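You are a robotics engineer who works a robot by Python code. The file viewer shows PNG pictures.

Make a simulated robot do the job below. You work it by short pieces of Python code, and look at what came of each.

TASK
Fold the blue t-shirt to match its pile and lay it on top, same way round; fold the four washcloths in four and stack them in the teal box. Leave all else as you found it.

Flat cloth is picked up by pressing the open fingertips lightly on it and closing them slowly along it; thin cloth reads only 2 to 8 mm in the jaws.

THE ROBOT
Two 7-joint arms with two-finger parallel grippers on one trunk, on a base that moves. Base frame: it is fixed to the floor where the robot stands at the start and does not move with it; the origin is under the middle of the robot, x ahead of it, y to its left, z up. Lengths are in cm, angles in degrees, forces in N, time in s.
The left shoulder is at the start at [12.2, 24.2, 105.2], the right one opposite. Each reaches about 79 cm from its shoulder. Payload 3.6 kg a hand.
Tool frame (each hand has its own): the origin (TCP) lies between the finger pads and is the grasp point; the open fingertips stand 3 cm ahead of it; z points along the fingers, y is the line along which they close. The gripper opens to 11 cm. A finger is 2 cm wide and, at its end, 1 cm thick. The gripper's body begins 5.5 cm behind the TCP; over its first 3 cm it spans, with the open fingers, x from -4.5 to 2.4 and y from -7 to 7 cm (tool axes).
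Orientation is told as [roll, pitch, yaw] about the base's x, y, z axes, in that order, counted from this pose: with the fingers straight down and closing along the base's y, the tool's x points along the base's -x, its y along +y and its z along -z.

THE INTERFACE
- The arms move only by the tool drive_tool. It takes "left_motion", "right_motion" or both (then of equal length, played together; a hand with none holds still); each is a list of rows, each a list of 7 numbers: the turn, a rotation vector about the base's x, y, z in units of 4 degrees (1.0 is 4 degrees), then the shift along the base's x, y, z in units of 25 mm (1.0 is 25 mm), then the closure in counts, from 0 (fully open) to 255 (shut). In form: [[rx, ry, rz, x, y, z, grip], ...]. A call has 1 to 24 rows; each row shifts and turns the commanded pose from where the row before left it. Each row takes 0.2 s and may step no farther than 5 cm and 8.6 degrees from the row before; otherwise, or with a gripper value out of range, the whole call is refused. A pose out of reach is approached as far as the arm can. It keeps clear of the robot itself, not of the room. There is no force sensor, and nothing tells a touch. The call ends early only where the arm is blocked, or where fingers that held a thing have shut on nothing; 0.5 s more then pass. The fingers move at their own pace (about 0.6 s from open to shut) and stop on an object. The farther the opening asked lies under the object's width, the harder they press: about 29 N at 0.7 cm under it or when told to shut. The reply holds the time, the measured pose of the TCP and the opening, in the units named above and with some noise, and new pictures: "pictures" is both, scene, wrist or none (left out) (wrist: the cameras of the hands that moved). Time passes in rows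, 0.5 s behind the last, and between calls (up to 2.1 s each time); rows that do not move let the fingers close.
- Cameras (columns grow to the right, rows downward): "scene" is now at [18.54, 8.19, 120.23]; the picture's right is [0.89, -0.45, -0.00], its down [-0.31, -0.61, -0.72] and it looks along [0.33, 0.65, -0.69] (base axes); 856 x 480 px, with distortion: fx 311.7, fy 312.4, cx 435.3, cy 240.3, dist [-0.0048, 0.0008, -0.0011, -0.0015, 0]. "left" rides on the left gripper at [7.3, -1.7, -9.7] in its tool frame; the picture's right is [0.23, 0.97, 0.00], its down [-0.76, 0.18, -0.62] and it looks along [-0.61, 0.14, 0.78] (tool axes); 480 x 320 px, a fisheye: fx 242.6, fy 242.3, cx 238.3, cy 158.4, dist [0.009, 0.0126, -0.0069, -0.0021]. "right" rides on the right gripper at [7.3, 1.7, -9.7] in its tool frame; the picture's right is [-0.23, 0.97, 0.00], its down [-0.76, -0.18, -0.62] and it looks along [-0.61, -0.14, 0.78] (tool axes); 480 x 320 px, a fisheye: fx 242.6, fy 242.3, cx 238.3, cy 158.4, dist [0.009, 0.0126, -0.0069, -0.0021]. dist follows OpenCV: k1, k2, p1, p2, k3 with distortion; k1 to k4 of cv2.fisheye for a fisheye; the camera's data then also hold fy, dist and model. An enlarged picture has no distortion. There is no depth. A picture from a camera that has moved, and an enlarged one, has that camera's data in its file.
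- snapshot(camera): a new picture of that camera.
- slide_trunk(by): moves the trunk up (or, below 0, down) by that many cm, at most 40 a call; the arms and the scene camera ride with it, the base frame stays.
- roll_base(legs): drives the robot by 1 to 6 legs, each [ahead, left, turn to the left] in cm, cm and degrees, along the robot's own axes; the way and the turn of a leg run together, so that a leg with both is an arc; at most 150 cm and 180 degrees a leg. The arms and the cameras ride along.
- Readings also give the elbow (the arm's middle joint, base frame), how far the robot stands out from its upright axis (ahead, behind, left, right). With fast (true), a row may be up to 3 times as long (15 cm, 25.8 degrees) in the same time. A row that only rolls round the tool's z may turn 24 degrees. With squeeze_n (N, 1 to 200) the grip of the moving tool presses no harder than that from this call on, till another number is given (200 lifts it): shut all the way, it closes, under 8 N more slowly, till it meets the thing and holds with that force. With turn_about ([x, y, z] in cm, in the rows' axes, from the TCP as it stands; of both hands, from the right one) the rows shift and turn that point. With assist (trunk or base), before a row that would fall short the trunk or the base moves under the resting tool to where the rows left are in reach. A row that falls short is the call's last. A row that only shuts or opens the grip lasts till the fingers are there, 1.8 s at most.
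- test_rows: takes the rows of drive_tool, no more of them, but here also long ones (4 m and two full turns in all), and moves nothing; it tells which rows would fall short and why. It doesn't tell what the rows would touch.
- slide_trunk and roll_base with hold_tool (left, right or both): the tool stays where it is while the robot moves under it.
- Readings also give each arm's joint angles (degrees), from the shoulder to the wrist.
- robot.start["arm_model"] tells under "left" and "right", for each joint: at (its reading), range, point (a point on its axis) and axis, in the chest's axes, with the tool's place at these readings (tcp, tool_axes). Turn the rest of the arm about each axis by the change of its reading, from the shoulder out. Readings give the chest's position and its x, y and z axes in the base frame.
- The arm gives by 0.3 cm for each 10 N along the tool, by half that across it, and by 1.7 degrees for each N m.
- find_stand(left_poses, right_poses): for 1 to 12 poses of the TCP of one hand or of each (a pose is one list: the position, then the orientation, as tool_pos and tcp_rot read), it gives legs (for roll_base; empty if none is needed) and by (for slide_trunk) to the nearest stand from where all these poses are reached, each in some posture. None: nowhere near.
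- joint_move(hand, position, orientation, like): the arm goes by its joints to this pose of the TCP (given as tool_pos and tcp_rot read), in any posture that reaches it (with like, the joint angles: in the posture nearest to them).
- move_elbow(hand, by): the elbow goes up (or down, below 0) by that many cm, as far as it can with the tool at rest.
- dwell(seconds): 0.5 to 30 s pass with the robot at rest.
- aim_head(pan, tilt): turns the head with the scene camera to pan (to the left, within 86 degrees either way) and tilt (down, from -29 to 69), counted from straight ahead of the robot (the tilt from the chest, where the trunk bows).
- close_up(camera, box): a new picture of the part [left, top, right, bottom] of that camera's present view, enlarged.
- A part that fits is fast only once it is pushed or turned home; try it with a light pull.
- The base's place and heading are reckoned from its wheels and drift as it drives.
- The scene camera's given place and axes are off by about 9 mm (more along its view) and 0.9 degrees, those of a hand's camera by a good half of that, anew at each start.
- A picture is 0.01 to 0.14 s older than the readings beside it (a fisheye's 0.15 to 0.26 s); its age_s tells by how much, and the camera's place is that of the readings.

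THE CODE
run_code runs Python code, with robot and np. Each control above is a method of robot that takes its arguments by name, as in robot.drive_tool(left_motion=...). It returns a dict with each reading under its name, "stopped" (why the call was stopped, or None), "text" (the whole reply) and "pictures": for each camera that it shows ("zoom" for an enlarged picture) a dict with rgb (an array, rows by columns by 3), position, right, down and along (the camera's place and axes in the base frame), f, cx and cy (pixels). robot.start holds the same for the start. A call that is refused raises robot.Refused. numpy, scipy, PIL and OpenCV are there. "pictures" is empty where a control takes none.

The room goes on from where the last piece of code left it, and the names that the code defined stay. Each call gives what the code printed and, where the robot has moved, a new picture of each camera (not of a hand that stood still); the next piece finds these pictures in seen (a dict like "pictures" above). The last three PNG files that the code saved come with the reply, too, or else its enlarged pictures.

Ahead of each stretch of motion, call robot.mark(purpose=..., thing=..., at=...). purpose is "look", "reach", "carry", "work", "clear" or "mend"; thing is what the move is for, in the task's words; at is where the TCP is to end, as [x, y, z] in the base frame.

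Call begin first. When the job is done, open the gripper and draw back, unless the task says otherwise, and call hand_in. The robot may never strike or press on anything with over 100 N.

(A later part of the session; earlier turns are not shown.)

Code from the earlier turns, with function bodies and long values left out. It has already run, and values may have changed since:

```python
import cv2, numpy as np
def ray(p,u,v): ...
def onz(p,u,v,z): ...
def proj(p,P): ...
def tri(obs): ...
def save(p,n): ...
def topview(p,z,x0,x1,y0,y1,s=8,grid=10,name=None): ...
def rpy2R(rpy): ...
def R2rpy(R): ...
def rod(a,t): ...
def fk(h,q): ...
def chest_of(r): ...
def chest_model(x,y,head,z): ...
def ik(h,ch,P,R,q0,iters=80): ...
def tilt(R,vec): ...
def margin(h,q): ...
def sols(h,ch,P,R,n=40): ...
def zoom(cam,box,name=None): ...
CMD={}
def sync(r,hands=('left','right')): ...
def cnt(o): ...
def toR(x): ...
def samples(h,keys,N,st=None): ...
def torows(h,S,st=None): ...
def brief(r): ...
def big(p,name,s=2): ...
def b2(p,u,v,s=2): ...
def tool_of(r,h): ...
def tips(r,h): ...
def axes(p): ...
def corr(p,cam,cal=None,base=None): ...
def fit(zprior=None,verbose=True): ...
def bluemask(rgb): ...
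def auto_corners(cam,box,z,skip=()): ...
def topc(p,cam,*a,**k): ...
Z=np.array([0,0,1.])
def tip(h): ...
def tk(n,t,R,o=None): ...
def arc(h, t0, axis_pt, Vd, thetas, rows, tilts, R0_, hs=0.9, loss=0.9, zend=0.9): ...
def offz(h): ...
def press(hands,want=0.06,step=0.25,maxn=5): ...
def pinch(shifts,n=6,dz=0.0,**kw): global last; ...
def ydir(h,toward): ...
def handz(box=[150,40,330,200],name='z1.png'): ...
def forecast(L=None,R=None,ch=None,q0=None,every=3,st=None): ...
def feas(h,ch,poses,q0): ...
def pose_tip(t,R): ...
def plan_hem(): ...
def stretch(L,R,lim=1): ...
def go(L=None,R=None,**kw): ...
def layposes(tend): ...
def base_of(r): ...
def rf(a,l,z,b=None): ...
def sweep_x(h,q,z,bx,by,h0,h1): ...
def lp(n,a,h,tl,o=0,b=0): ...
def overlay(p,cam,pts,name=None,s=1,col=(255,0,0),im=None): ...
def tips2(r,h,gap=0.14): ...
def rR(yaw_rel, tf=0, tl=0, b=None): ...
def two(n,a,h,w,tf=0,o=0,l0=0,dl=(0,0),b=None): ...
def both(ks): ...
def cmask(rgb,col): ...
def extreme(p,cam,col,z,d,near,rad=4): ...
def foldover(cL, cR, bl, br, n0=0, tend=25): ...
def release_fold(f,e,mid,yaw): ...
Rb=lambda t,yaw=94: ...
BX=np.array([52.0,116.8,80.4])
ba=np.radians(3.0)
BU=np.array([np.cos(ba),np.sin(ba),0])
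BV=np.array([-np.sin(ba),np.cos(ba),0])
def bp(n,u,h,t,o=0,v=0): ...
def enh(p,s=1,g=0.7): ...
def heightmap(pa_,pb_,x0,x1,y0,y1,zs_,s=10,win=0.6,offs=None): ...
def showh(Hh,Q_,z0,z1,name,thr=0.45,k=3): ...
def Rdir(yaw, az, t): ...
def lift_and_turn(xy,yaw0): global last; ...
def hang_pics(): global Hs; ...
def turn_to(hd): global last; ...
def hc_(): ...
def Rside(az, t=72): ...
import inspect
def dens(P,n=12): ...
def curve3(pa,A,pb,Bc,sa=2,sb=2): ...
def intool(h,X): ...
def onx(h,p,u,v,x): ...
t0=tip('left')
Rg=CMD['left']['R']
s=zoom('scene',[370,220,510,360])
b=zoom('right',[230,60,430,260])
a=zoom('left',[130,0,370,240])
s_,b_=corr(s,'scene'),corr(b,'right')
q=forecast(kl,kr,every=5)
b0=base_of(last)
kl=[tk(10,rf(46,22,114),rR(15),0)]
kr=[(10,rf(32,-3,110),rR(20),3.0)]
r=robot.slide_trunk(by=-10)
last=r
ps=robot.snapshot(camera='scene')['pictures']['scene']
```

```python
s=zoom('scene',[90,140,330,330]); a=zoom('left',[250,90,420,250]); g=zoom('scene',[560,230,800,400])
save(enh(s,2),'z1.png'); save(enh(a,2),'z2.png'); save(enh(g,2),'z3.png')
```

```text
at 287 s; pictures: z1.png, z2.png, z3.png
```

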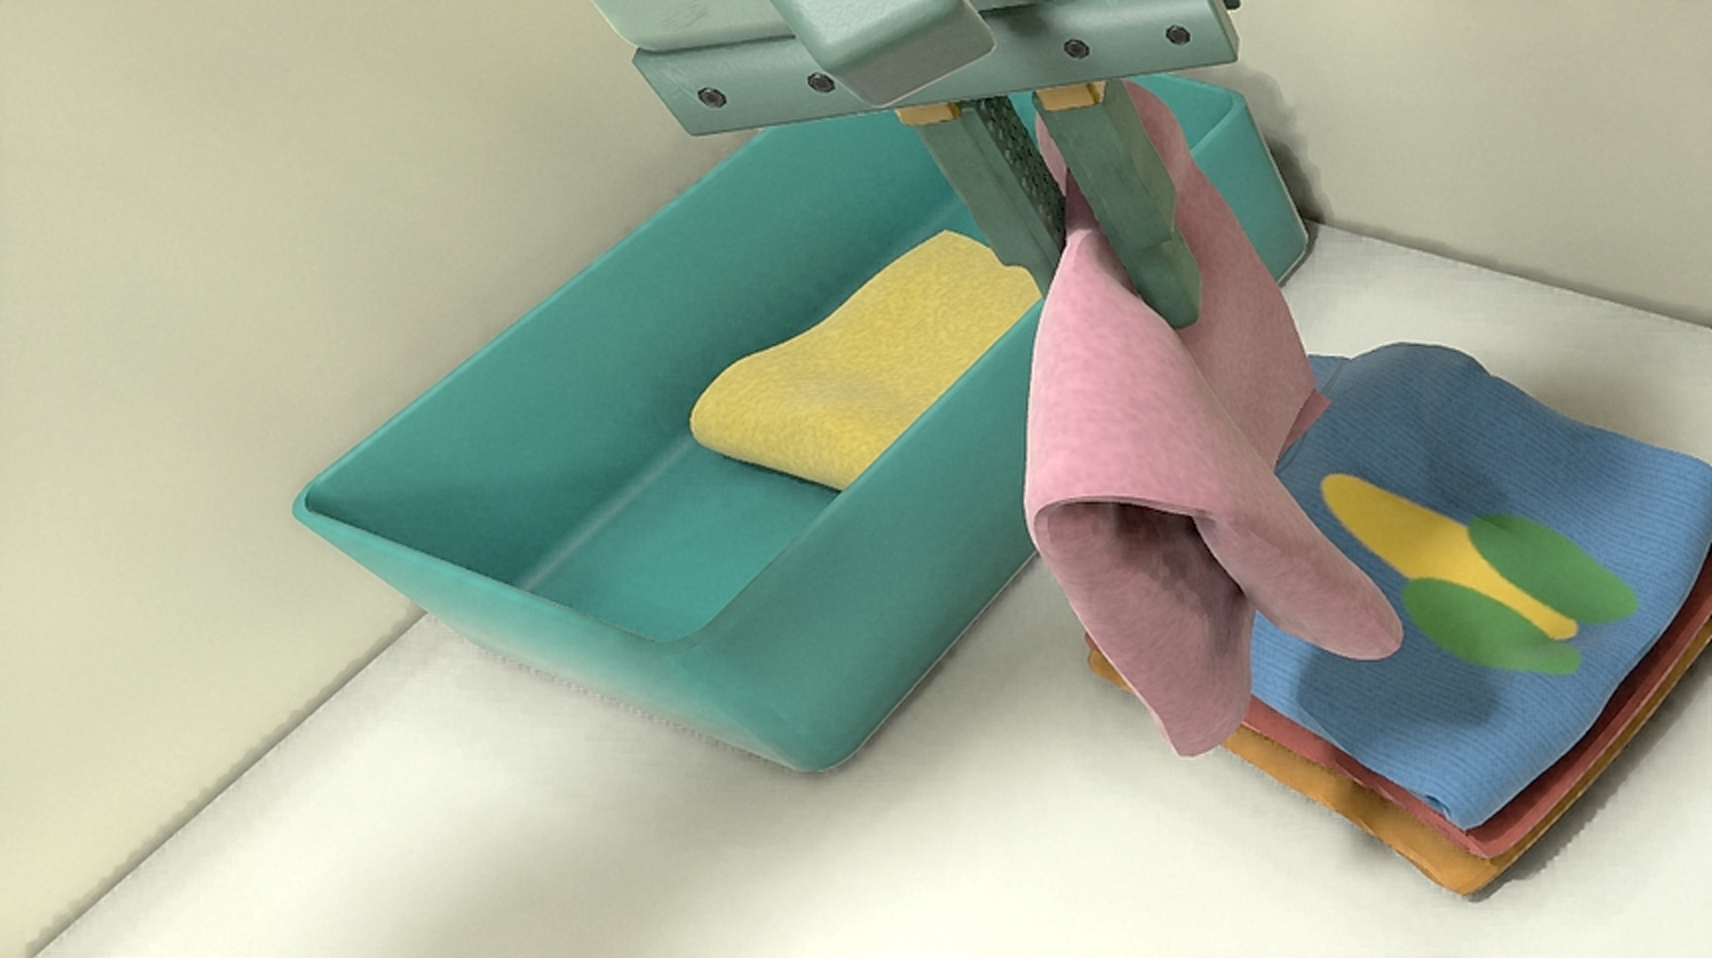

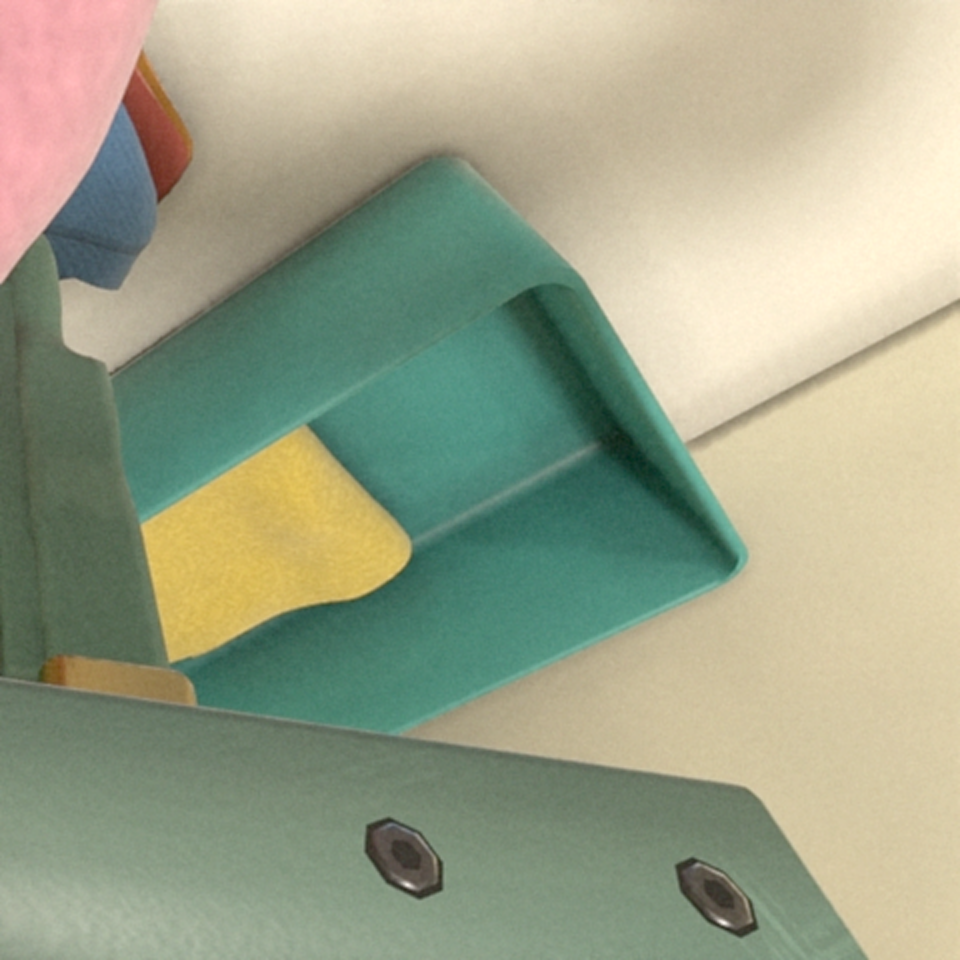

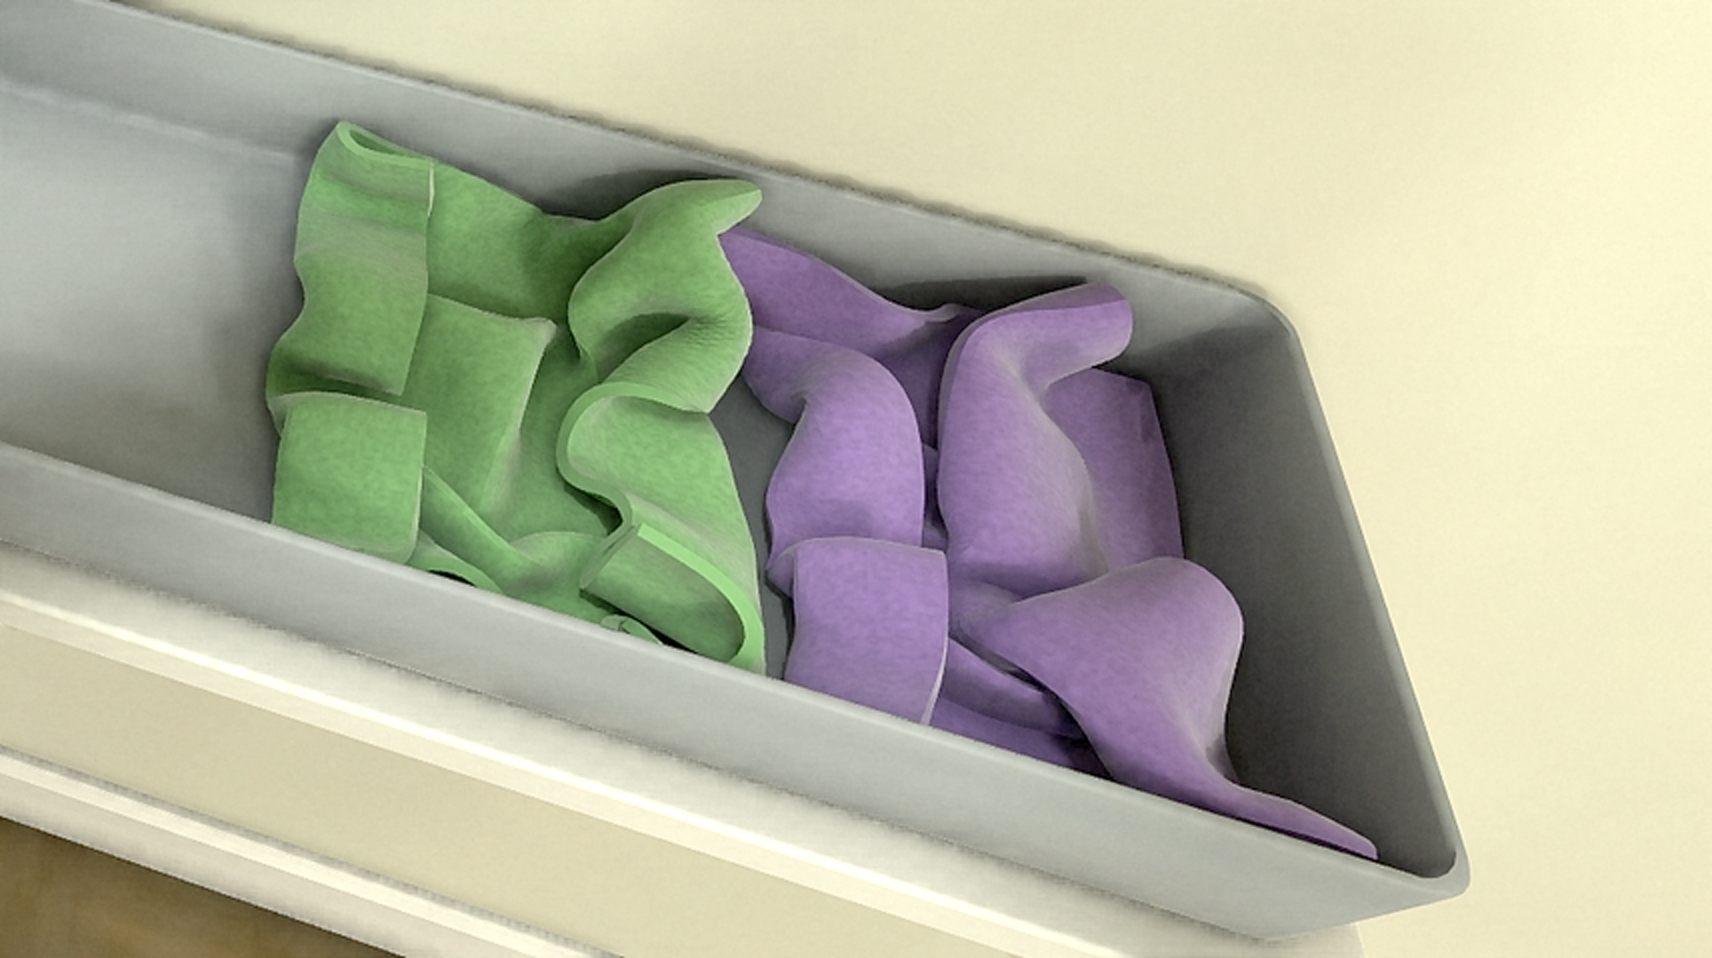

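```python
s_,a_,g_=corr(s,'scene'),corr(a,'left'),corr(g,'scene')
print('far-left rim',tri([b2(s_,296,508),b2(a_,745,560)]))
print('near-left rim inner',tri([b2(s_,672,643),b2(a_,552,284)]))
print('yellow far-left',tri([b2(s_,692,420),b2(a_,411,550)]))
for nm,uv in (('far-left',(300,505)),('near-left in',(672,643)),('near mid in',(845,490)),('near mid in2',(1040,300)),('near-right',(1240,97)),('far mid',(760,130))): print(nm,onz(*b2(s_,*uv),88.5))
for uv in [(552,284),(305,425),(143,522),(742,560),(400,733)]: print('left cam rim',onz(*b2(a_,*uv),88.5))
for uv in [(692,425),(840,488),(945,232),(1000,255)]: print('yellow scene',onz(*b2(s_,*uv),81.6))
for uv in [(411,550),(307,427),(170,662)]: print('yellow left',onz(*b2(a_,*uv),81.6))
print('green corners',[np.round(onz(*b2(g_,u,v),z),1) for u,v,z in [(425,412,83),(590,585,83),(640,528,85),(432,160,83),(760,192,85),(550,322,82)]])
print('purple corners',[np.round(onz(*b2(g_,u,v),z),1) for u,v,z in [(945,552,83),(1375,850,84),(1146,383,81),(1120,290,85)]])
```

```text
far-left rim (array([ 35.97, 125.7 ,  87.58]), [0.47, 0.47])
near-left rim inner (array([ 37.08, 107.94,  87.77]), [0.43, 0.43])
yellow far-left (array([ 46.51, 121.87,  83.06]), [0.5, 0.5])
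far-left [ 35.97 125.16  88.5 ]
near-left in [ 36.77 107.66  88.5 ]
near mid in [ 44.01 107.42  88.5 ]
near mid in2 [ 54.37 107.8   88.5 ]
near-right [ 67.93 108.65  88.5 ]
far mid [ 57.93 126.85  88.5 ]
left cam rim [ 37.43 106.81  88.5 ]
left cam rim [ 46.03 106.91  88.5 ]
left cam rim [ 52.85 107.17  88.5 ]
left cam rim [ 36.34 123.45  88.5 ]
left cam rim [ 51.15 125.27  88.5 ]
yellow scene [ 46.74 124.29  81.6 ]
yellow scene [ 46.56 115.59  81.6 ]
yellow scene [ 60.34 123.27  81.6 ]
yellow scene [ 60.11 119.66  81.6 ]
yellow left [ 46.92 122.87  81.6 ]
yellow left [ 47.16 113.09  81.6 ]
yellow left [ 60.09 122.52  81.6 ]
green corners [array([61.6, 36.4, 83. ]), array([57.6, 31.4, 83. ]), array([58.8, 31. , 85. ]), array([71.9, 36.8, 83. ]), array([73. , 27.3, 85. ]), array([67.4, 32.3, 82. ])]
purple corners [array([62.8, 21.4, 83. ]), array([57.2, 12.1, 84. ]), array([73.3, 13.2, 81. ]), array([73.3, 16.6, 85. ])]
at 287 s; pictures: none, as the robot has not moved
```

```python
BX=np.array([52.0,116.4,80.4])
kl=[tk(6,[49,104,105],Rb(12,68),0),bp(12,5.5,23,35,0,1.2)]
kr=[tk(6,[54,48,97],[0,0,68],3.0),tk(12,[60.5,37.5,91],[0,0,90],3.0)]
q=forecast(kl,kr,every=3); r=go(kl,kr,test=True)
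```

```text
left 3 [ 115   54 -102  102  133 -102  107] err 0.0 elbow [ 18. 104. 126.]
left 6 [ 113   59 -100   86  131  -98  102] err 0.0 elbow [ 16. 105. 125.]
left 9 [106  57 -96  69 125 -81  92] err 0.0 elbow [ 17. 105. 123.]
left 12 [100  54 -93  56 122 -67  87] err 0.0 elbow [ 19. 104. 121.]
left elbow max x 20.8 min z 121.1
right 3 [ 119   27 -114  128  120  -80   87] err 0.0 elbow [ 57.  30. 130.]
right 6 [ 118   45 -115  127  120  -87   59] err 0.0 elbow [ 57.  20. 127.]
right 9 [ 112   59 -116  125  115  -89   33] err 0.0 elbow [ 54.  14. 124.]
right 12 [ 107   65 -116  122  110  -87   15] err 0.0 elbow [ 53.  11. 122.]
right elbow max x 57.5 min z 121.6
left max step 3.72 max turn 6.5
right max step 3.48 max turn 4.9
every row is in reach
at 287 s; pictures: scene
```

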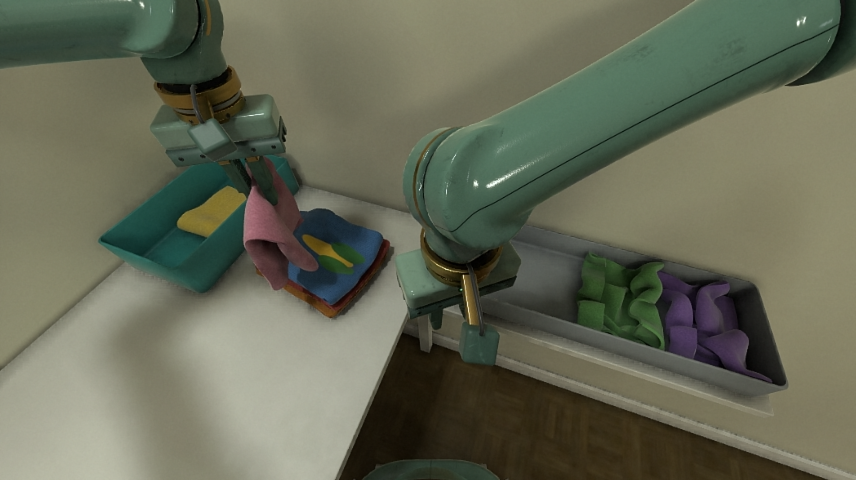

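```python
robot.mark(purpose='carry',thing='pink washcloth (to the teal box)',at=[float(v) for v in kl[-1][1]])
r=go(kl,None)
s=zoom('scene',[110,70,310,270]); pl=robot.snapshot(camera='left')['pictures']['left']
save(enh(s,2),'z1.png'); save(enh(pl,2),'z2.png')
```

```text
t 289.7 stopped None
  left [55.82, 117.89, 105.76] [-35.2, -0.3, 92.7] open 1.05 off [ 0.11  0.09 -0.1 ] 0.5 q [101, 54, -94, 56, 122, -66, 87] elb [19, 104, 121]
  right [42.82, 59.09, 100.05] [-0.3, 0.0, 42.4] open 2.96 off [ 0.06  0.04 -0.08] 0.1 q [121, 14, -113, 126, 121, -75, 106] elb [56, 37, 131]
at 290 s; pictures: scene, left, z1.png, z2.png
```

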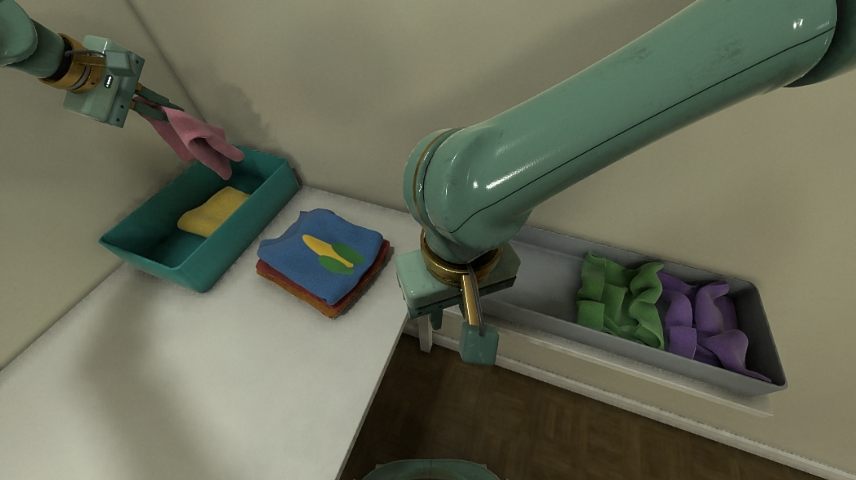

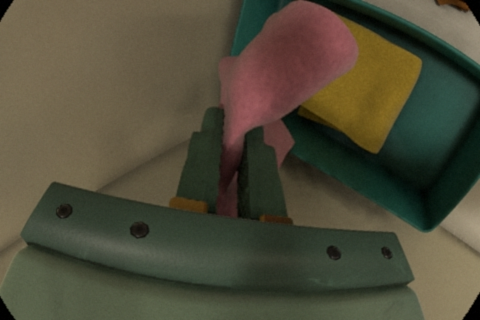

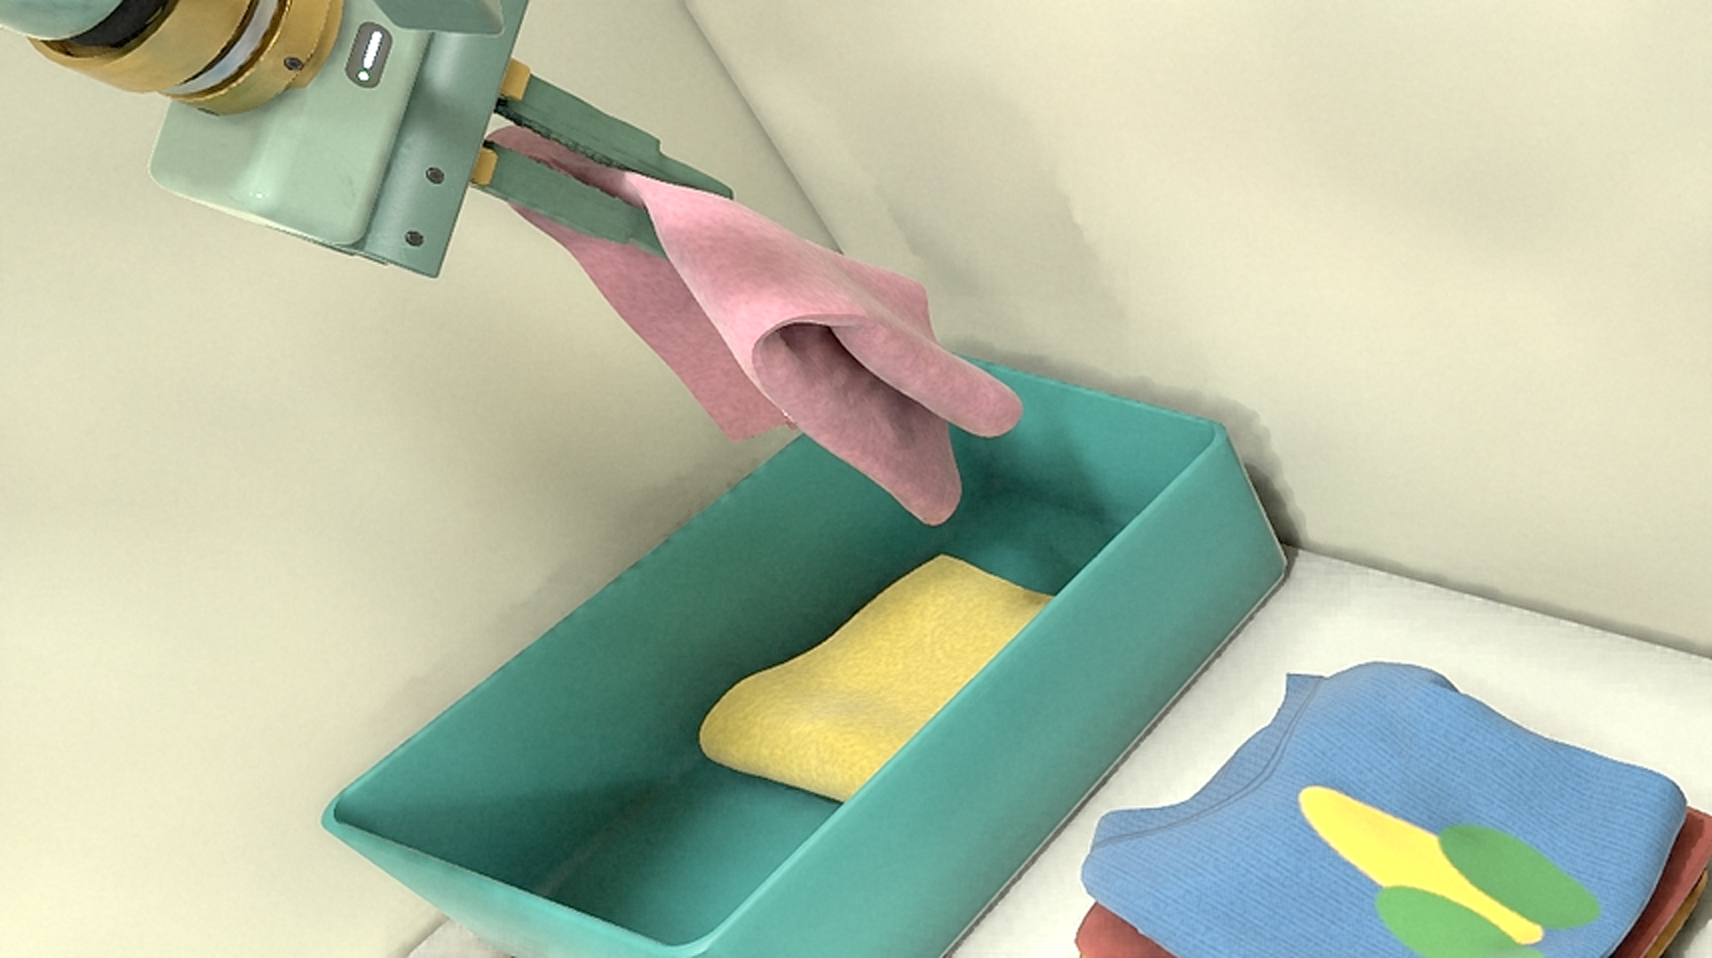

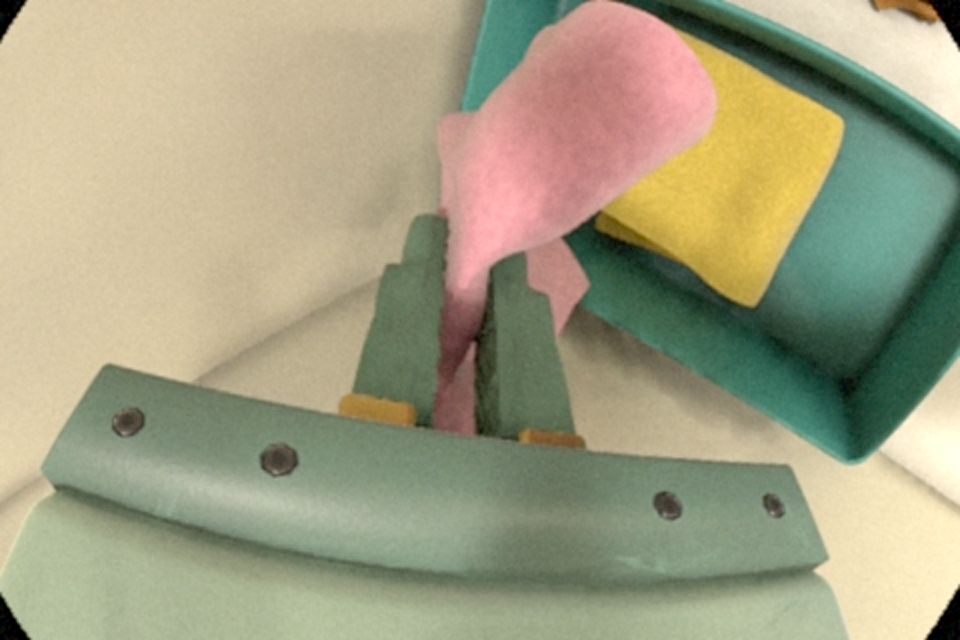

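```python
s_,a_=corr(s,'scene'),corr(pl,'left'); T=tip('left'); print('tip',T)
X,e=tri([b2(s_,733,440),b2(a_,589,286)]); print('far lower corner',X,e,X-T)
X,e=tri([b2(s_,925,283),b2(a_,443,114)]); print('far upper corner',X,e,X-T)
def ony(p,u,v,y):
    o,d=ray(p,u,v); return o+d*(y-o[1])/d[1]
for y in (110,111.5,113): print('near lower',y,ony(*b2(s_,935,522),y)-T,'near upper',ony(*b2(s_,1005,430),y)-T,'top',ony(*b2(s_,790,320),y-1)-T)
for uv in [(843,123),(755,305),(598,228),(680,32)]: print('yellow left',onz(*b2(a_,*uv),81.6))
topc(pl,'left',81.7,36,70,102,130,s=28,grid=2,name='z1.png')
topc(pl,'left',88.5,32,70,102,130,s=24,grid=2,name='z2.png')
```

```text
tip [ 57.43 117.89 103.4 ]
far lower corner [ 55.83 123.16  92.35] [0.08, 0.08] [ -1.6    5.27 -11.05]
far upper corner [ 63.48 116.46  97.27] [0.23, 0.23] [ 6.05 -1.42 -6.13]
near lower 110 [ -2.97  -7.89 -10.17] near upper [ 1.7  -7.89 -9.  ] top [-3.6  -8.89 -0.12]
near lower 111.5 [ -2.23  -6.39 -11.3 ] near upper [  2.58  -6.39 -10.09] top [-2.86 -7.39 -0.99]
near lower 113 [ -1.48  -4.89 -12.42] near upper [  3.45  -4.89 -11.18] top [-2.11 -5.89 -1.85]
yellow left [ 47.75 109.91  81.6 ]
yellow left [ 46.72 123.44  81.6 ]
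yellow left [ 59.31 124.69  81.6 ]
yellow left [ 59.26 109.49  81.6 ]
at 290 s; pictures: z1.png, z2.png
```

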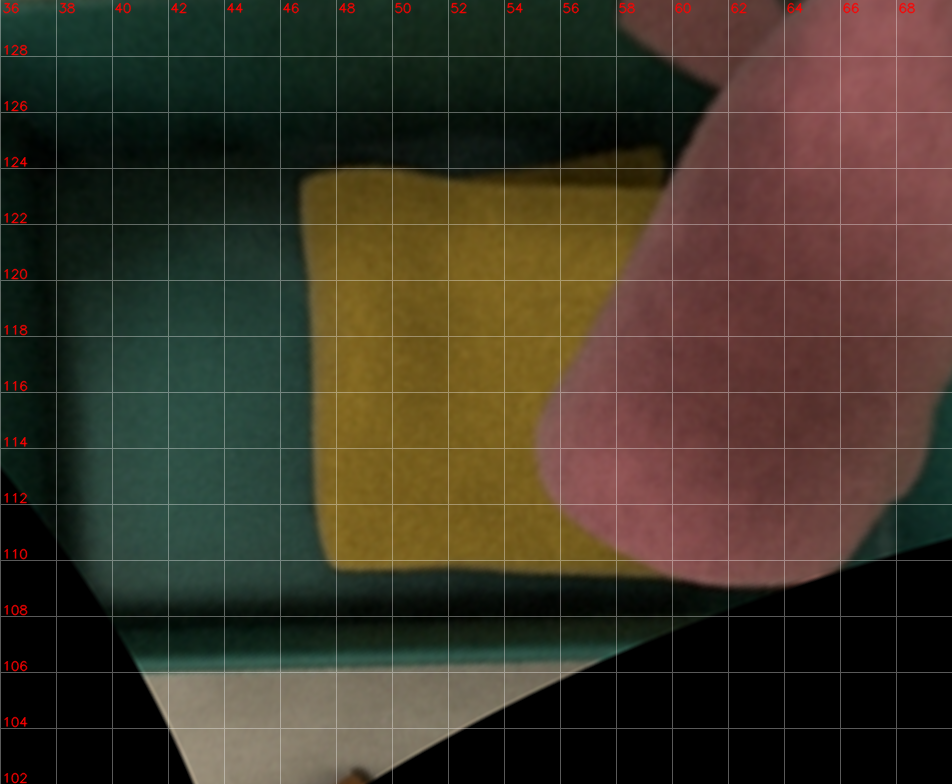

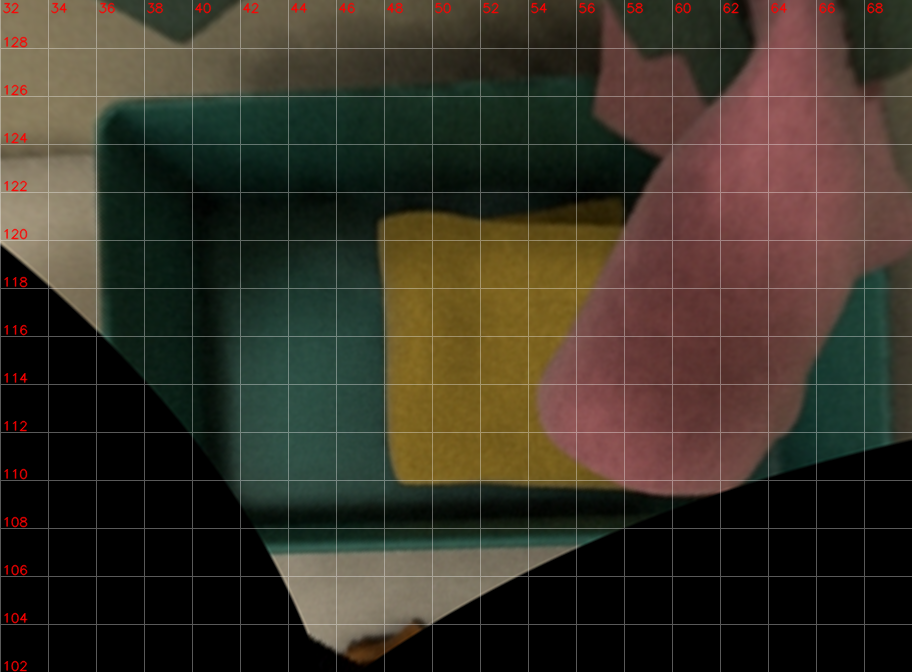

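```python
kl=[bp(3,8.6,17.5,37,0,1.4),bp(6,10.0,13.0,38,0,1.4),bp(8,8.8,11.8,38,0,1.5),bp(12,4.6,11.1,38,0,1.6)]
q=forecast(kl,None,every=3); r=go(kl,None,test=True)
if 'every row is in reach' in r['text']:
    robot.mark(purpose='carry',thing='pink washcloth (onto the yellow one in the teal box)',at=[float(v) for v in bp(1,-2.2,4.6,35,0,1.8)[1]])
    r=go(kl,None)
    s=zoom('scene',[130,110,310,270]); pl=robot.snapshot(camera='left')['pictures']['left']
    save(enh(s,2),'z1.png'); save(enh(pl,2),'z2.png')
```

```text
left 3 [ 93  47 -91  45 124 -59  77] err 0.0 elbow [ 22. 103. 118.]
left 6 [ 87  41 -88  34 126 -55  68] err 0.0 elbow [ 25. 101. 116.]
left 9 [ 85  47 -90  44 124 -51  70] err 0.0 elbow [ 22. 103. 115.]
left 12 [ 85  55 -92  55 121 -48  73] err 0.0 elbow [ 18. 104. 116.]
left elbow max x 25.1 min z 115.2
left max step 2.66 max turn 0.8
every row is in reach
t 293.6 stopped None
  left [54.73, 118.12, 93.75] [-38.3, -0.1, 93.1] open 1.04 off [ 0.06 -0.02 -0.11] 0.3 q [85, 55, -92, 56, 121, -47, 74] elb [18, 104, 116]
  right [42.82, 59.1, 100.06] [-0.3, -0.1, 42.4] open 2.96 off [ 0.06  0.05 -0.07] 0.0 q [121, 14, -113, 126, 121, -75, 106] elb [56, 37, 131]
at 294 s; pictures: scene, left, z1.png, z2.png
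```

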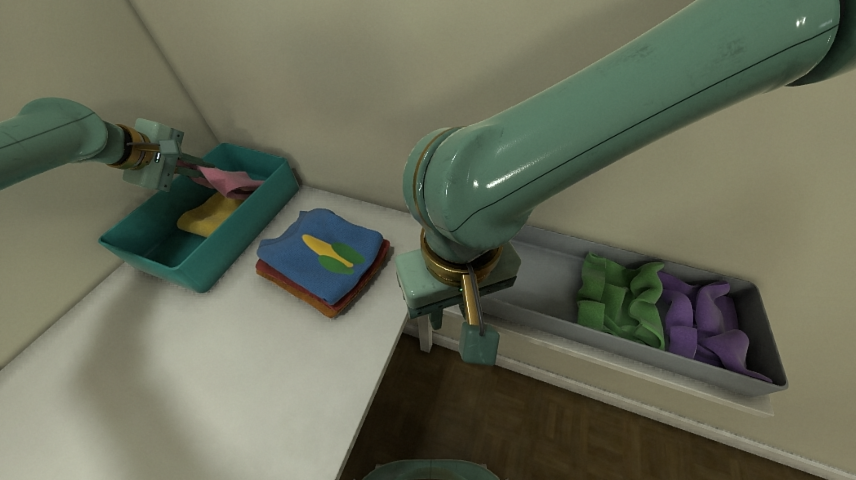

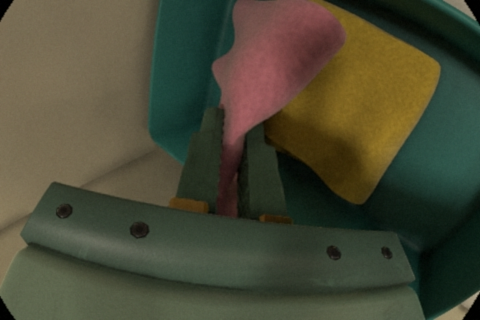

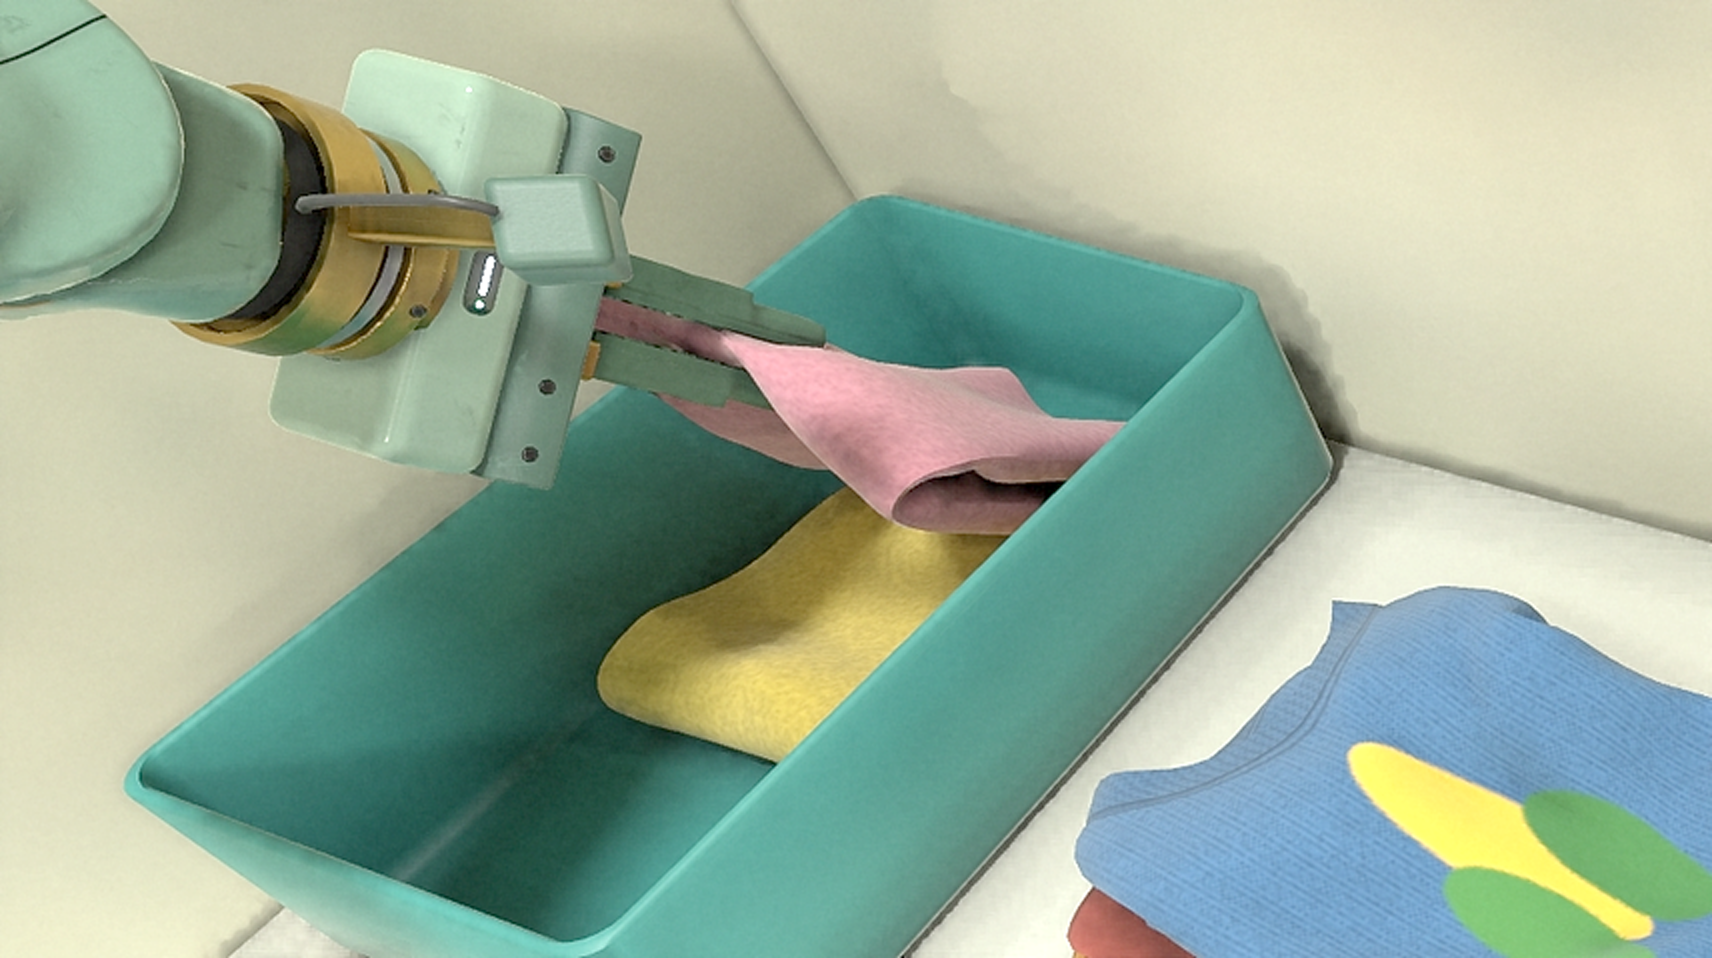

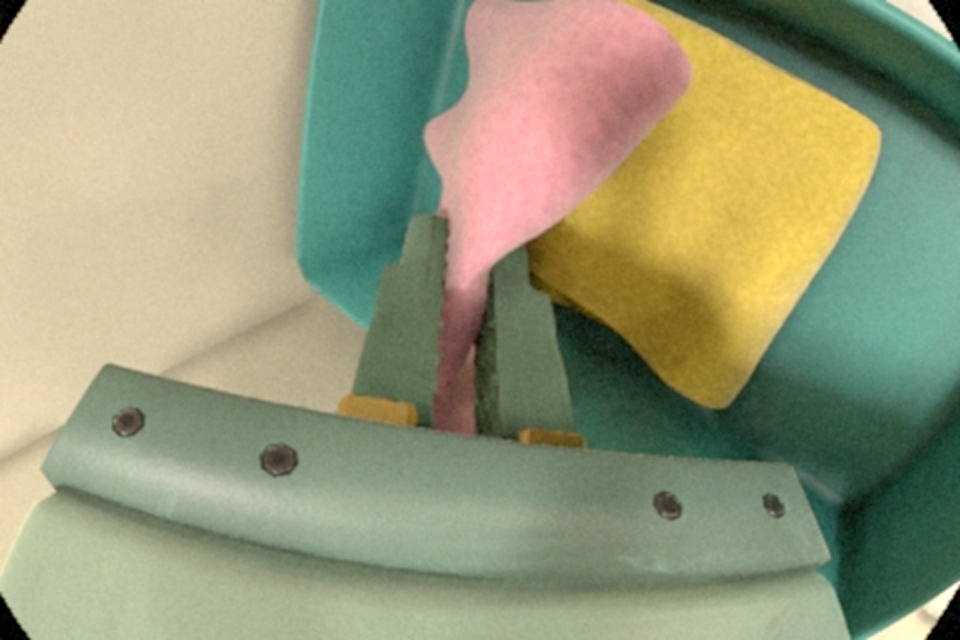

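```python
kl=[bp(3,1.8,9.4,38,0,1.7),bp(6,-0.6,6.8,37,0,1.8),bp(9,-1.9,4.7,35,0,1.8)]
r=go(kl,None,test=True)
if 'every row is in reach' in r['text']:
    r=go(kl,None)
    s=zoom('scene',[130,110,310,270]); pl=robot.snapshot(camera='left')['pictures']['left']
    save(enh(s,2),'z1.png'); save(enh(pl,2),'z2.png')
```

```text
left max step 1.34 max turn 0.8
every row is in reach
t 295.8 stopped None
  left [48.4, 117.96, 87.51] [-35.5, 0.0, 92.9] open 1.04 off [ 0.11 -0.05 -0.05] 0.5 q [77, 62, -92, 64, 119, -40, 70] elb [14, 105, 114]
  right [42.81, 59.09, 100.06] [-0.3, -0.1, 42.4] open 2.96 off [ 0.05  0.04 -0.07] 0.0 q [121, 14, -113, 126, 121, -75, 106] elb [56, 37, 131]
at 296 s; pictures: scene, left, z1.png, z2.png
```

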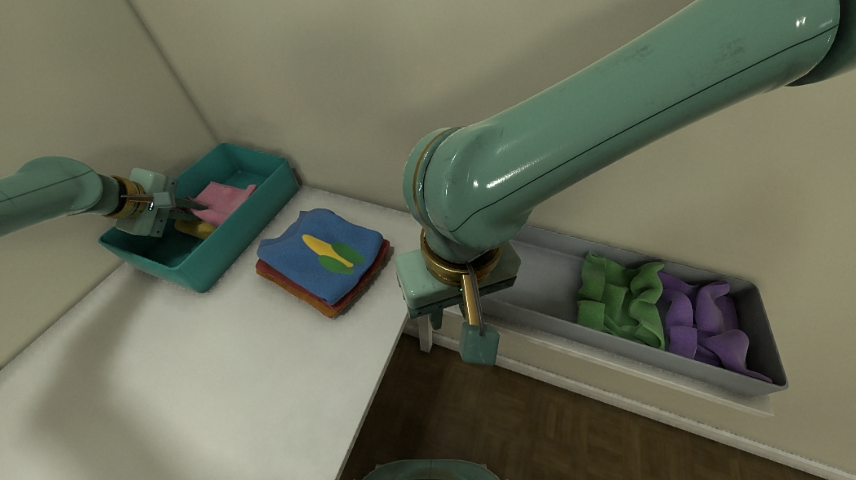

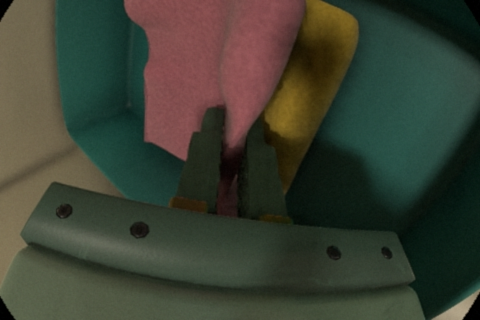

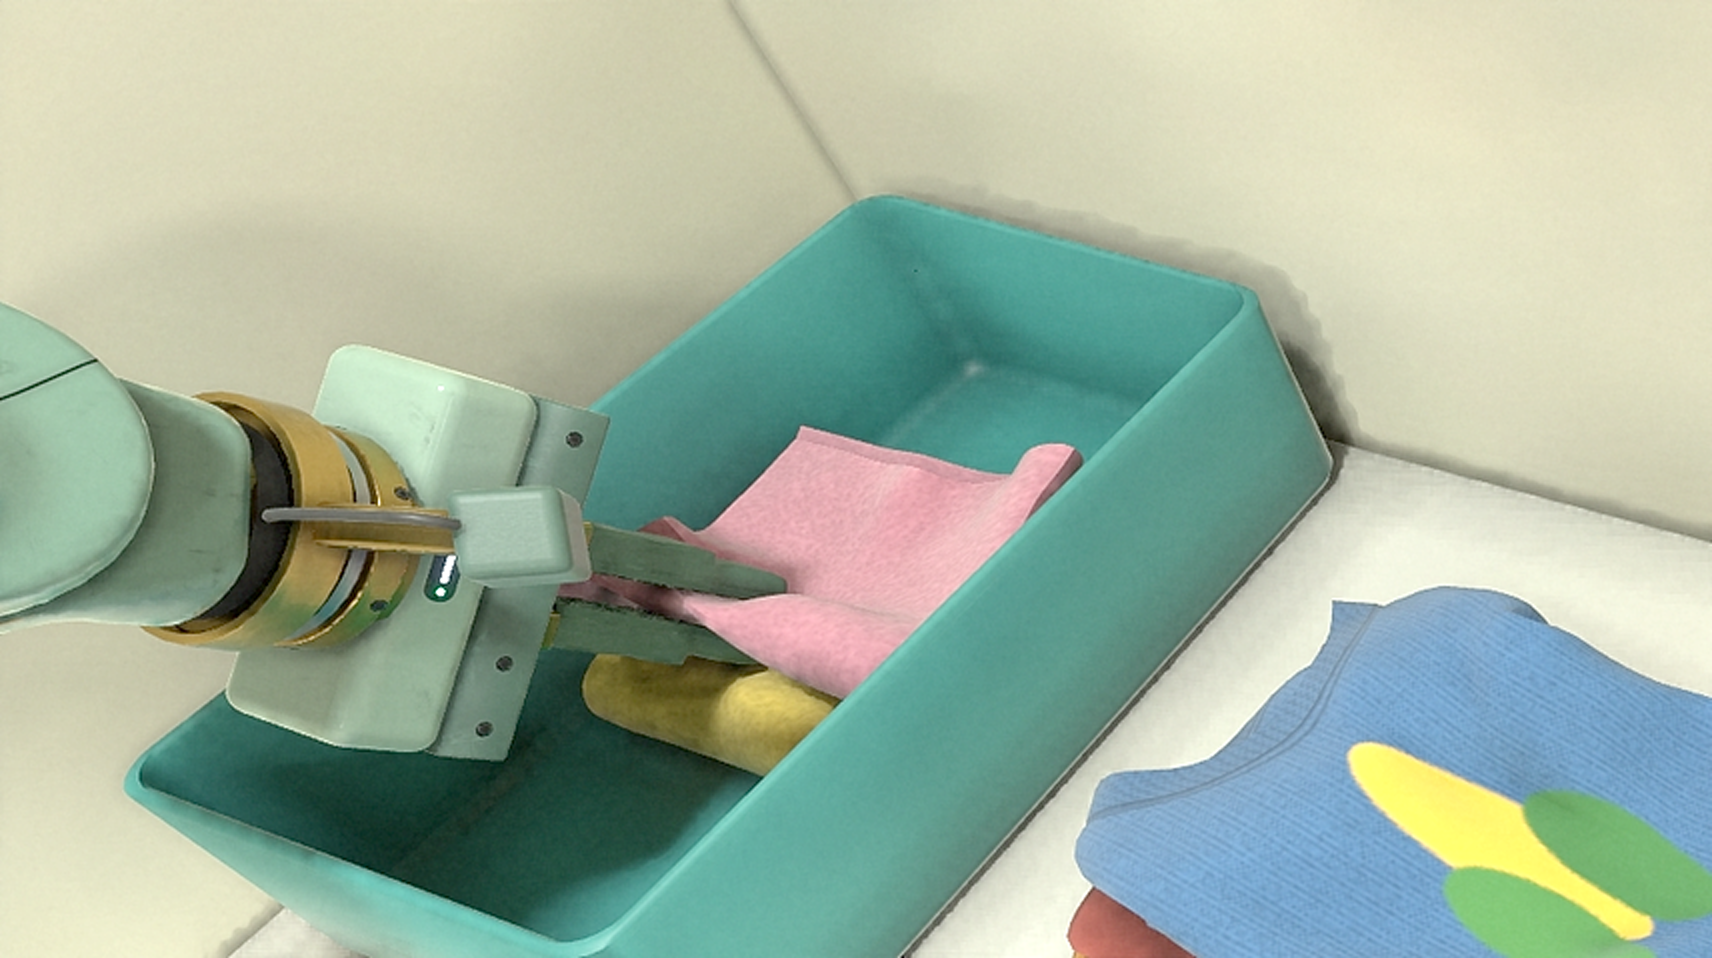

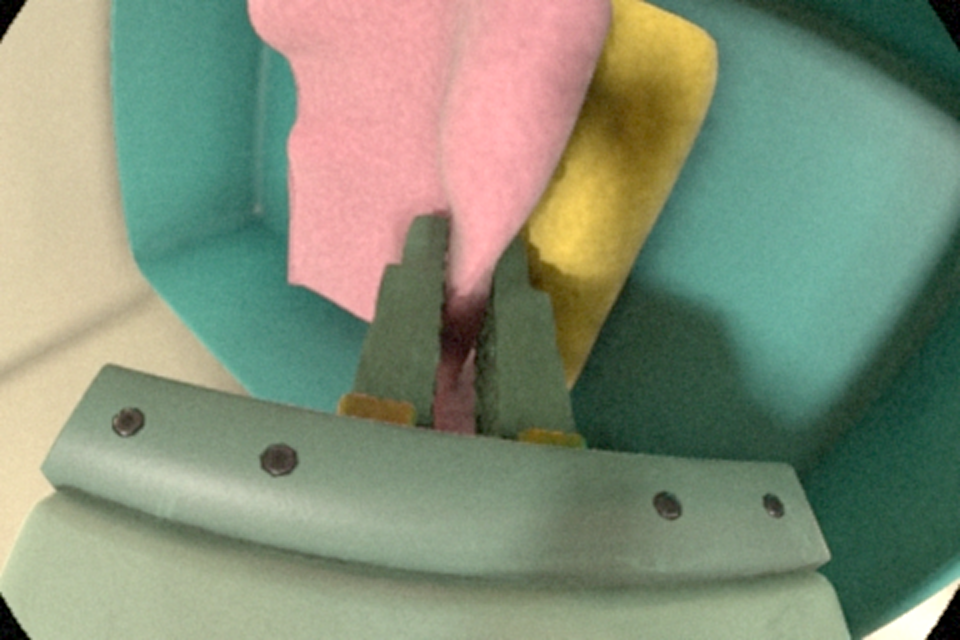

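```python
s_,a_=corr(s,'scene'),corr(pl,'left'); T=tip('left'); print('tip',T)
print('far corner',tri([b2(s_,803,428),b2(a_,290,283)]))
print('bump',tri([b2(s_,1065,447),b2(a_,250,10)]))
print('valley',tri([b2(s_,1000,475),b2(a_,295,75)]))
print('yellow far-left', onz(*b2(s_,585,690),82.0), 'near-left', onz(*b2(a_,717,55),82.0))
s2=zoom('scene',[190,165,270,225]); a2=zoom('left',[100,0,260,160]); save(enh(s2,2),'z1.png'); save(enh(a2,2),'z2.png')
```

```text
tip [ 50.01 118.1   85.1 ]
far corner (array([ 58.08, 124.  ,  85.03]), [0.34, 0.34])
bump (array([ 60.55, 112.75,  86.04]), [0.4, 0.4])
valley (array([ 59.07, 115.13,  84.84]), [0.24, 0.24])
yellow far-left [ 46.17 124.04  82.  ] near-left [ 46.32 110.32  82.  ]
at 296 s; pictures: z1.png, z2.png
```

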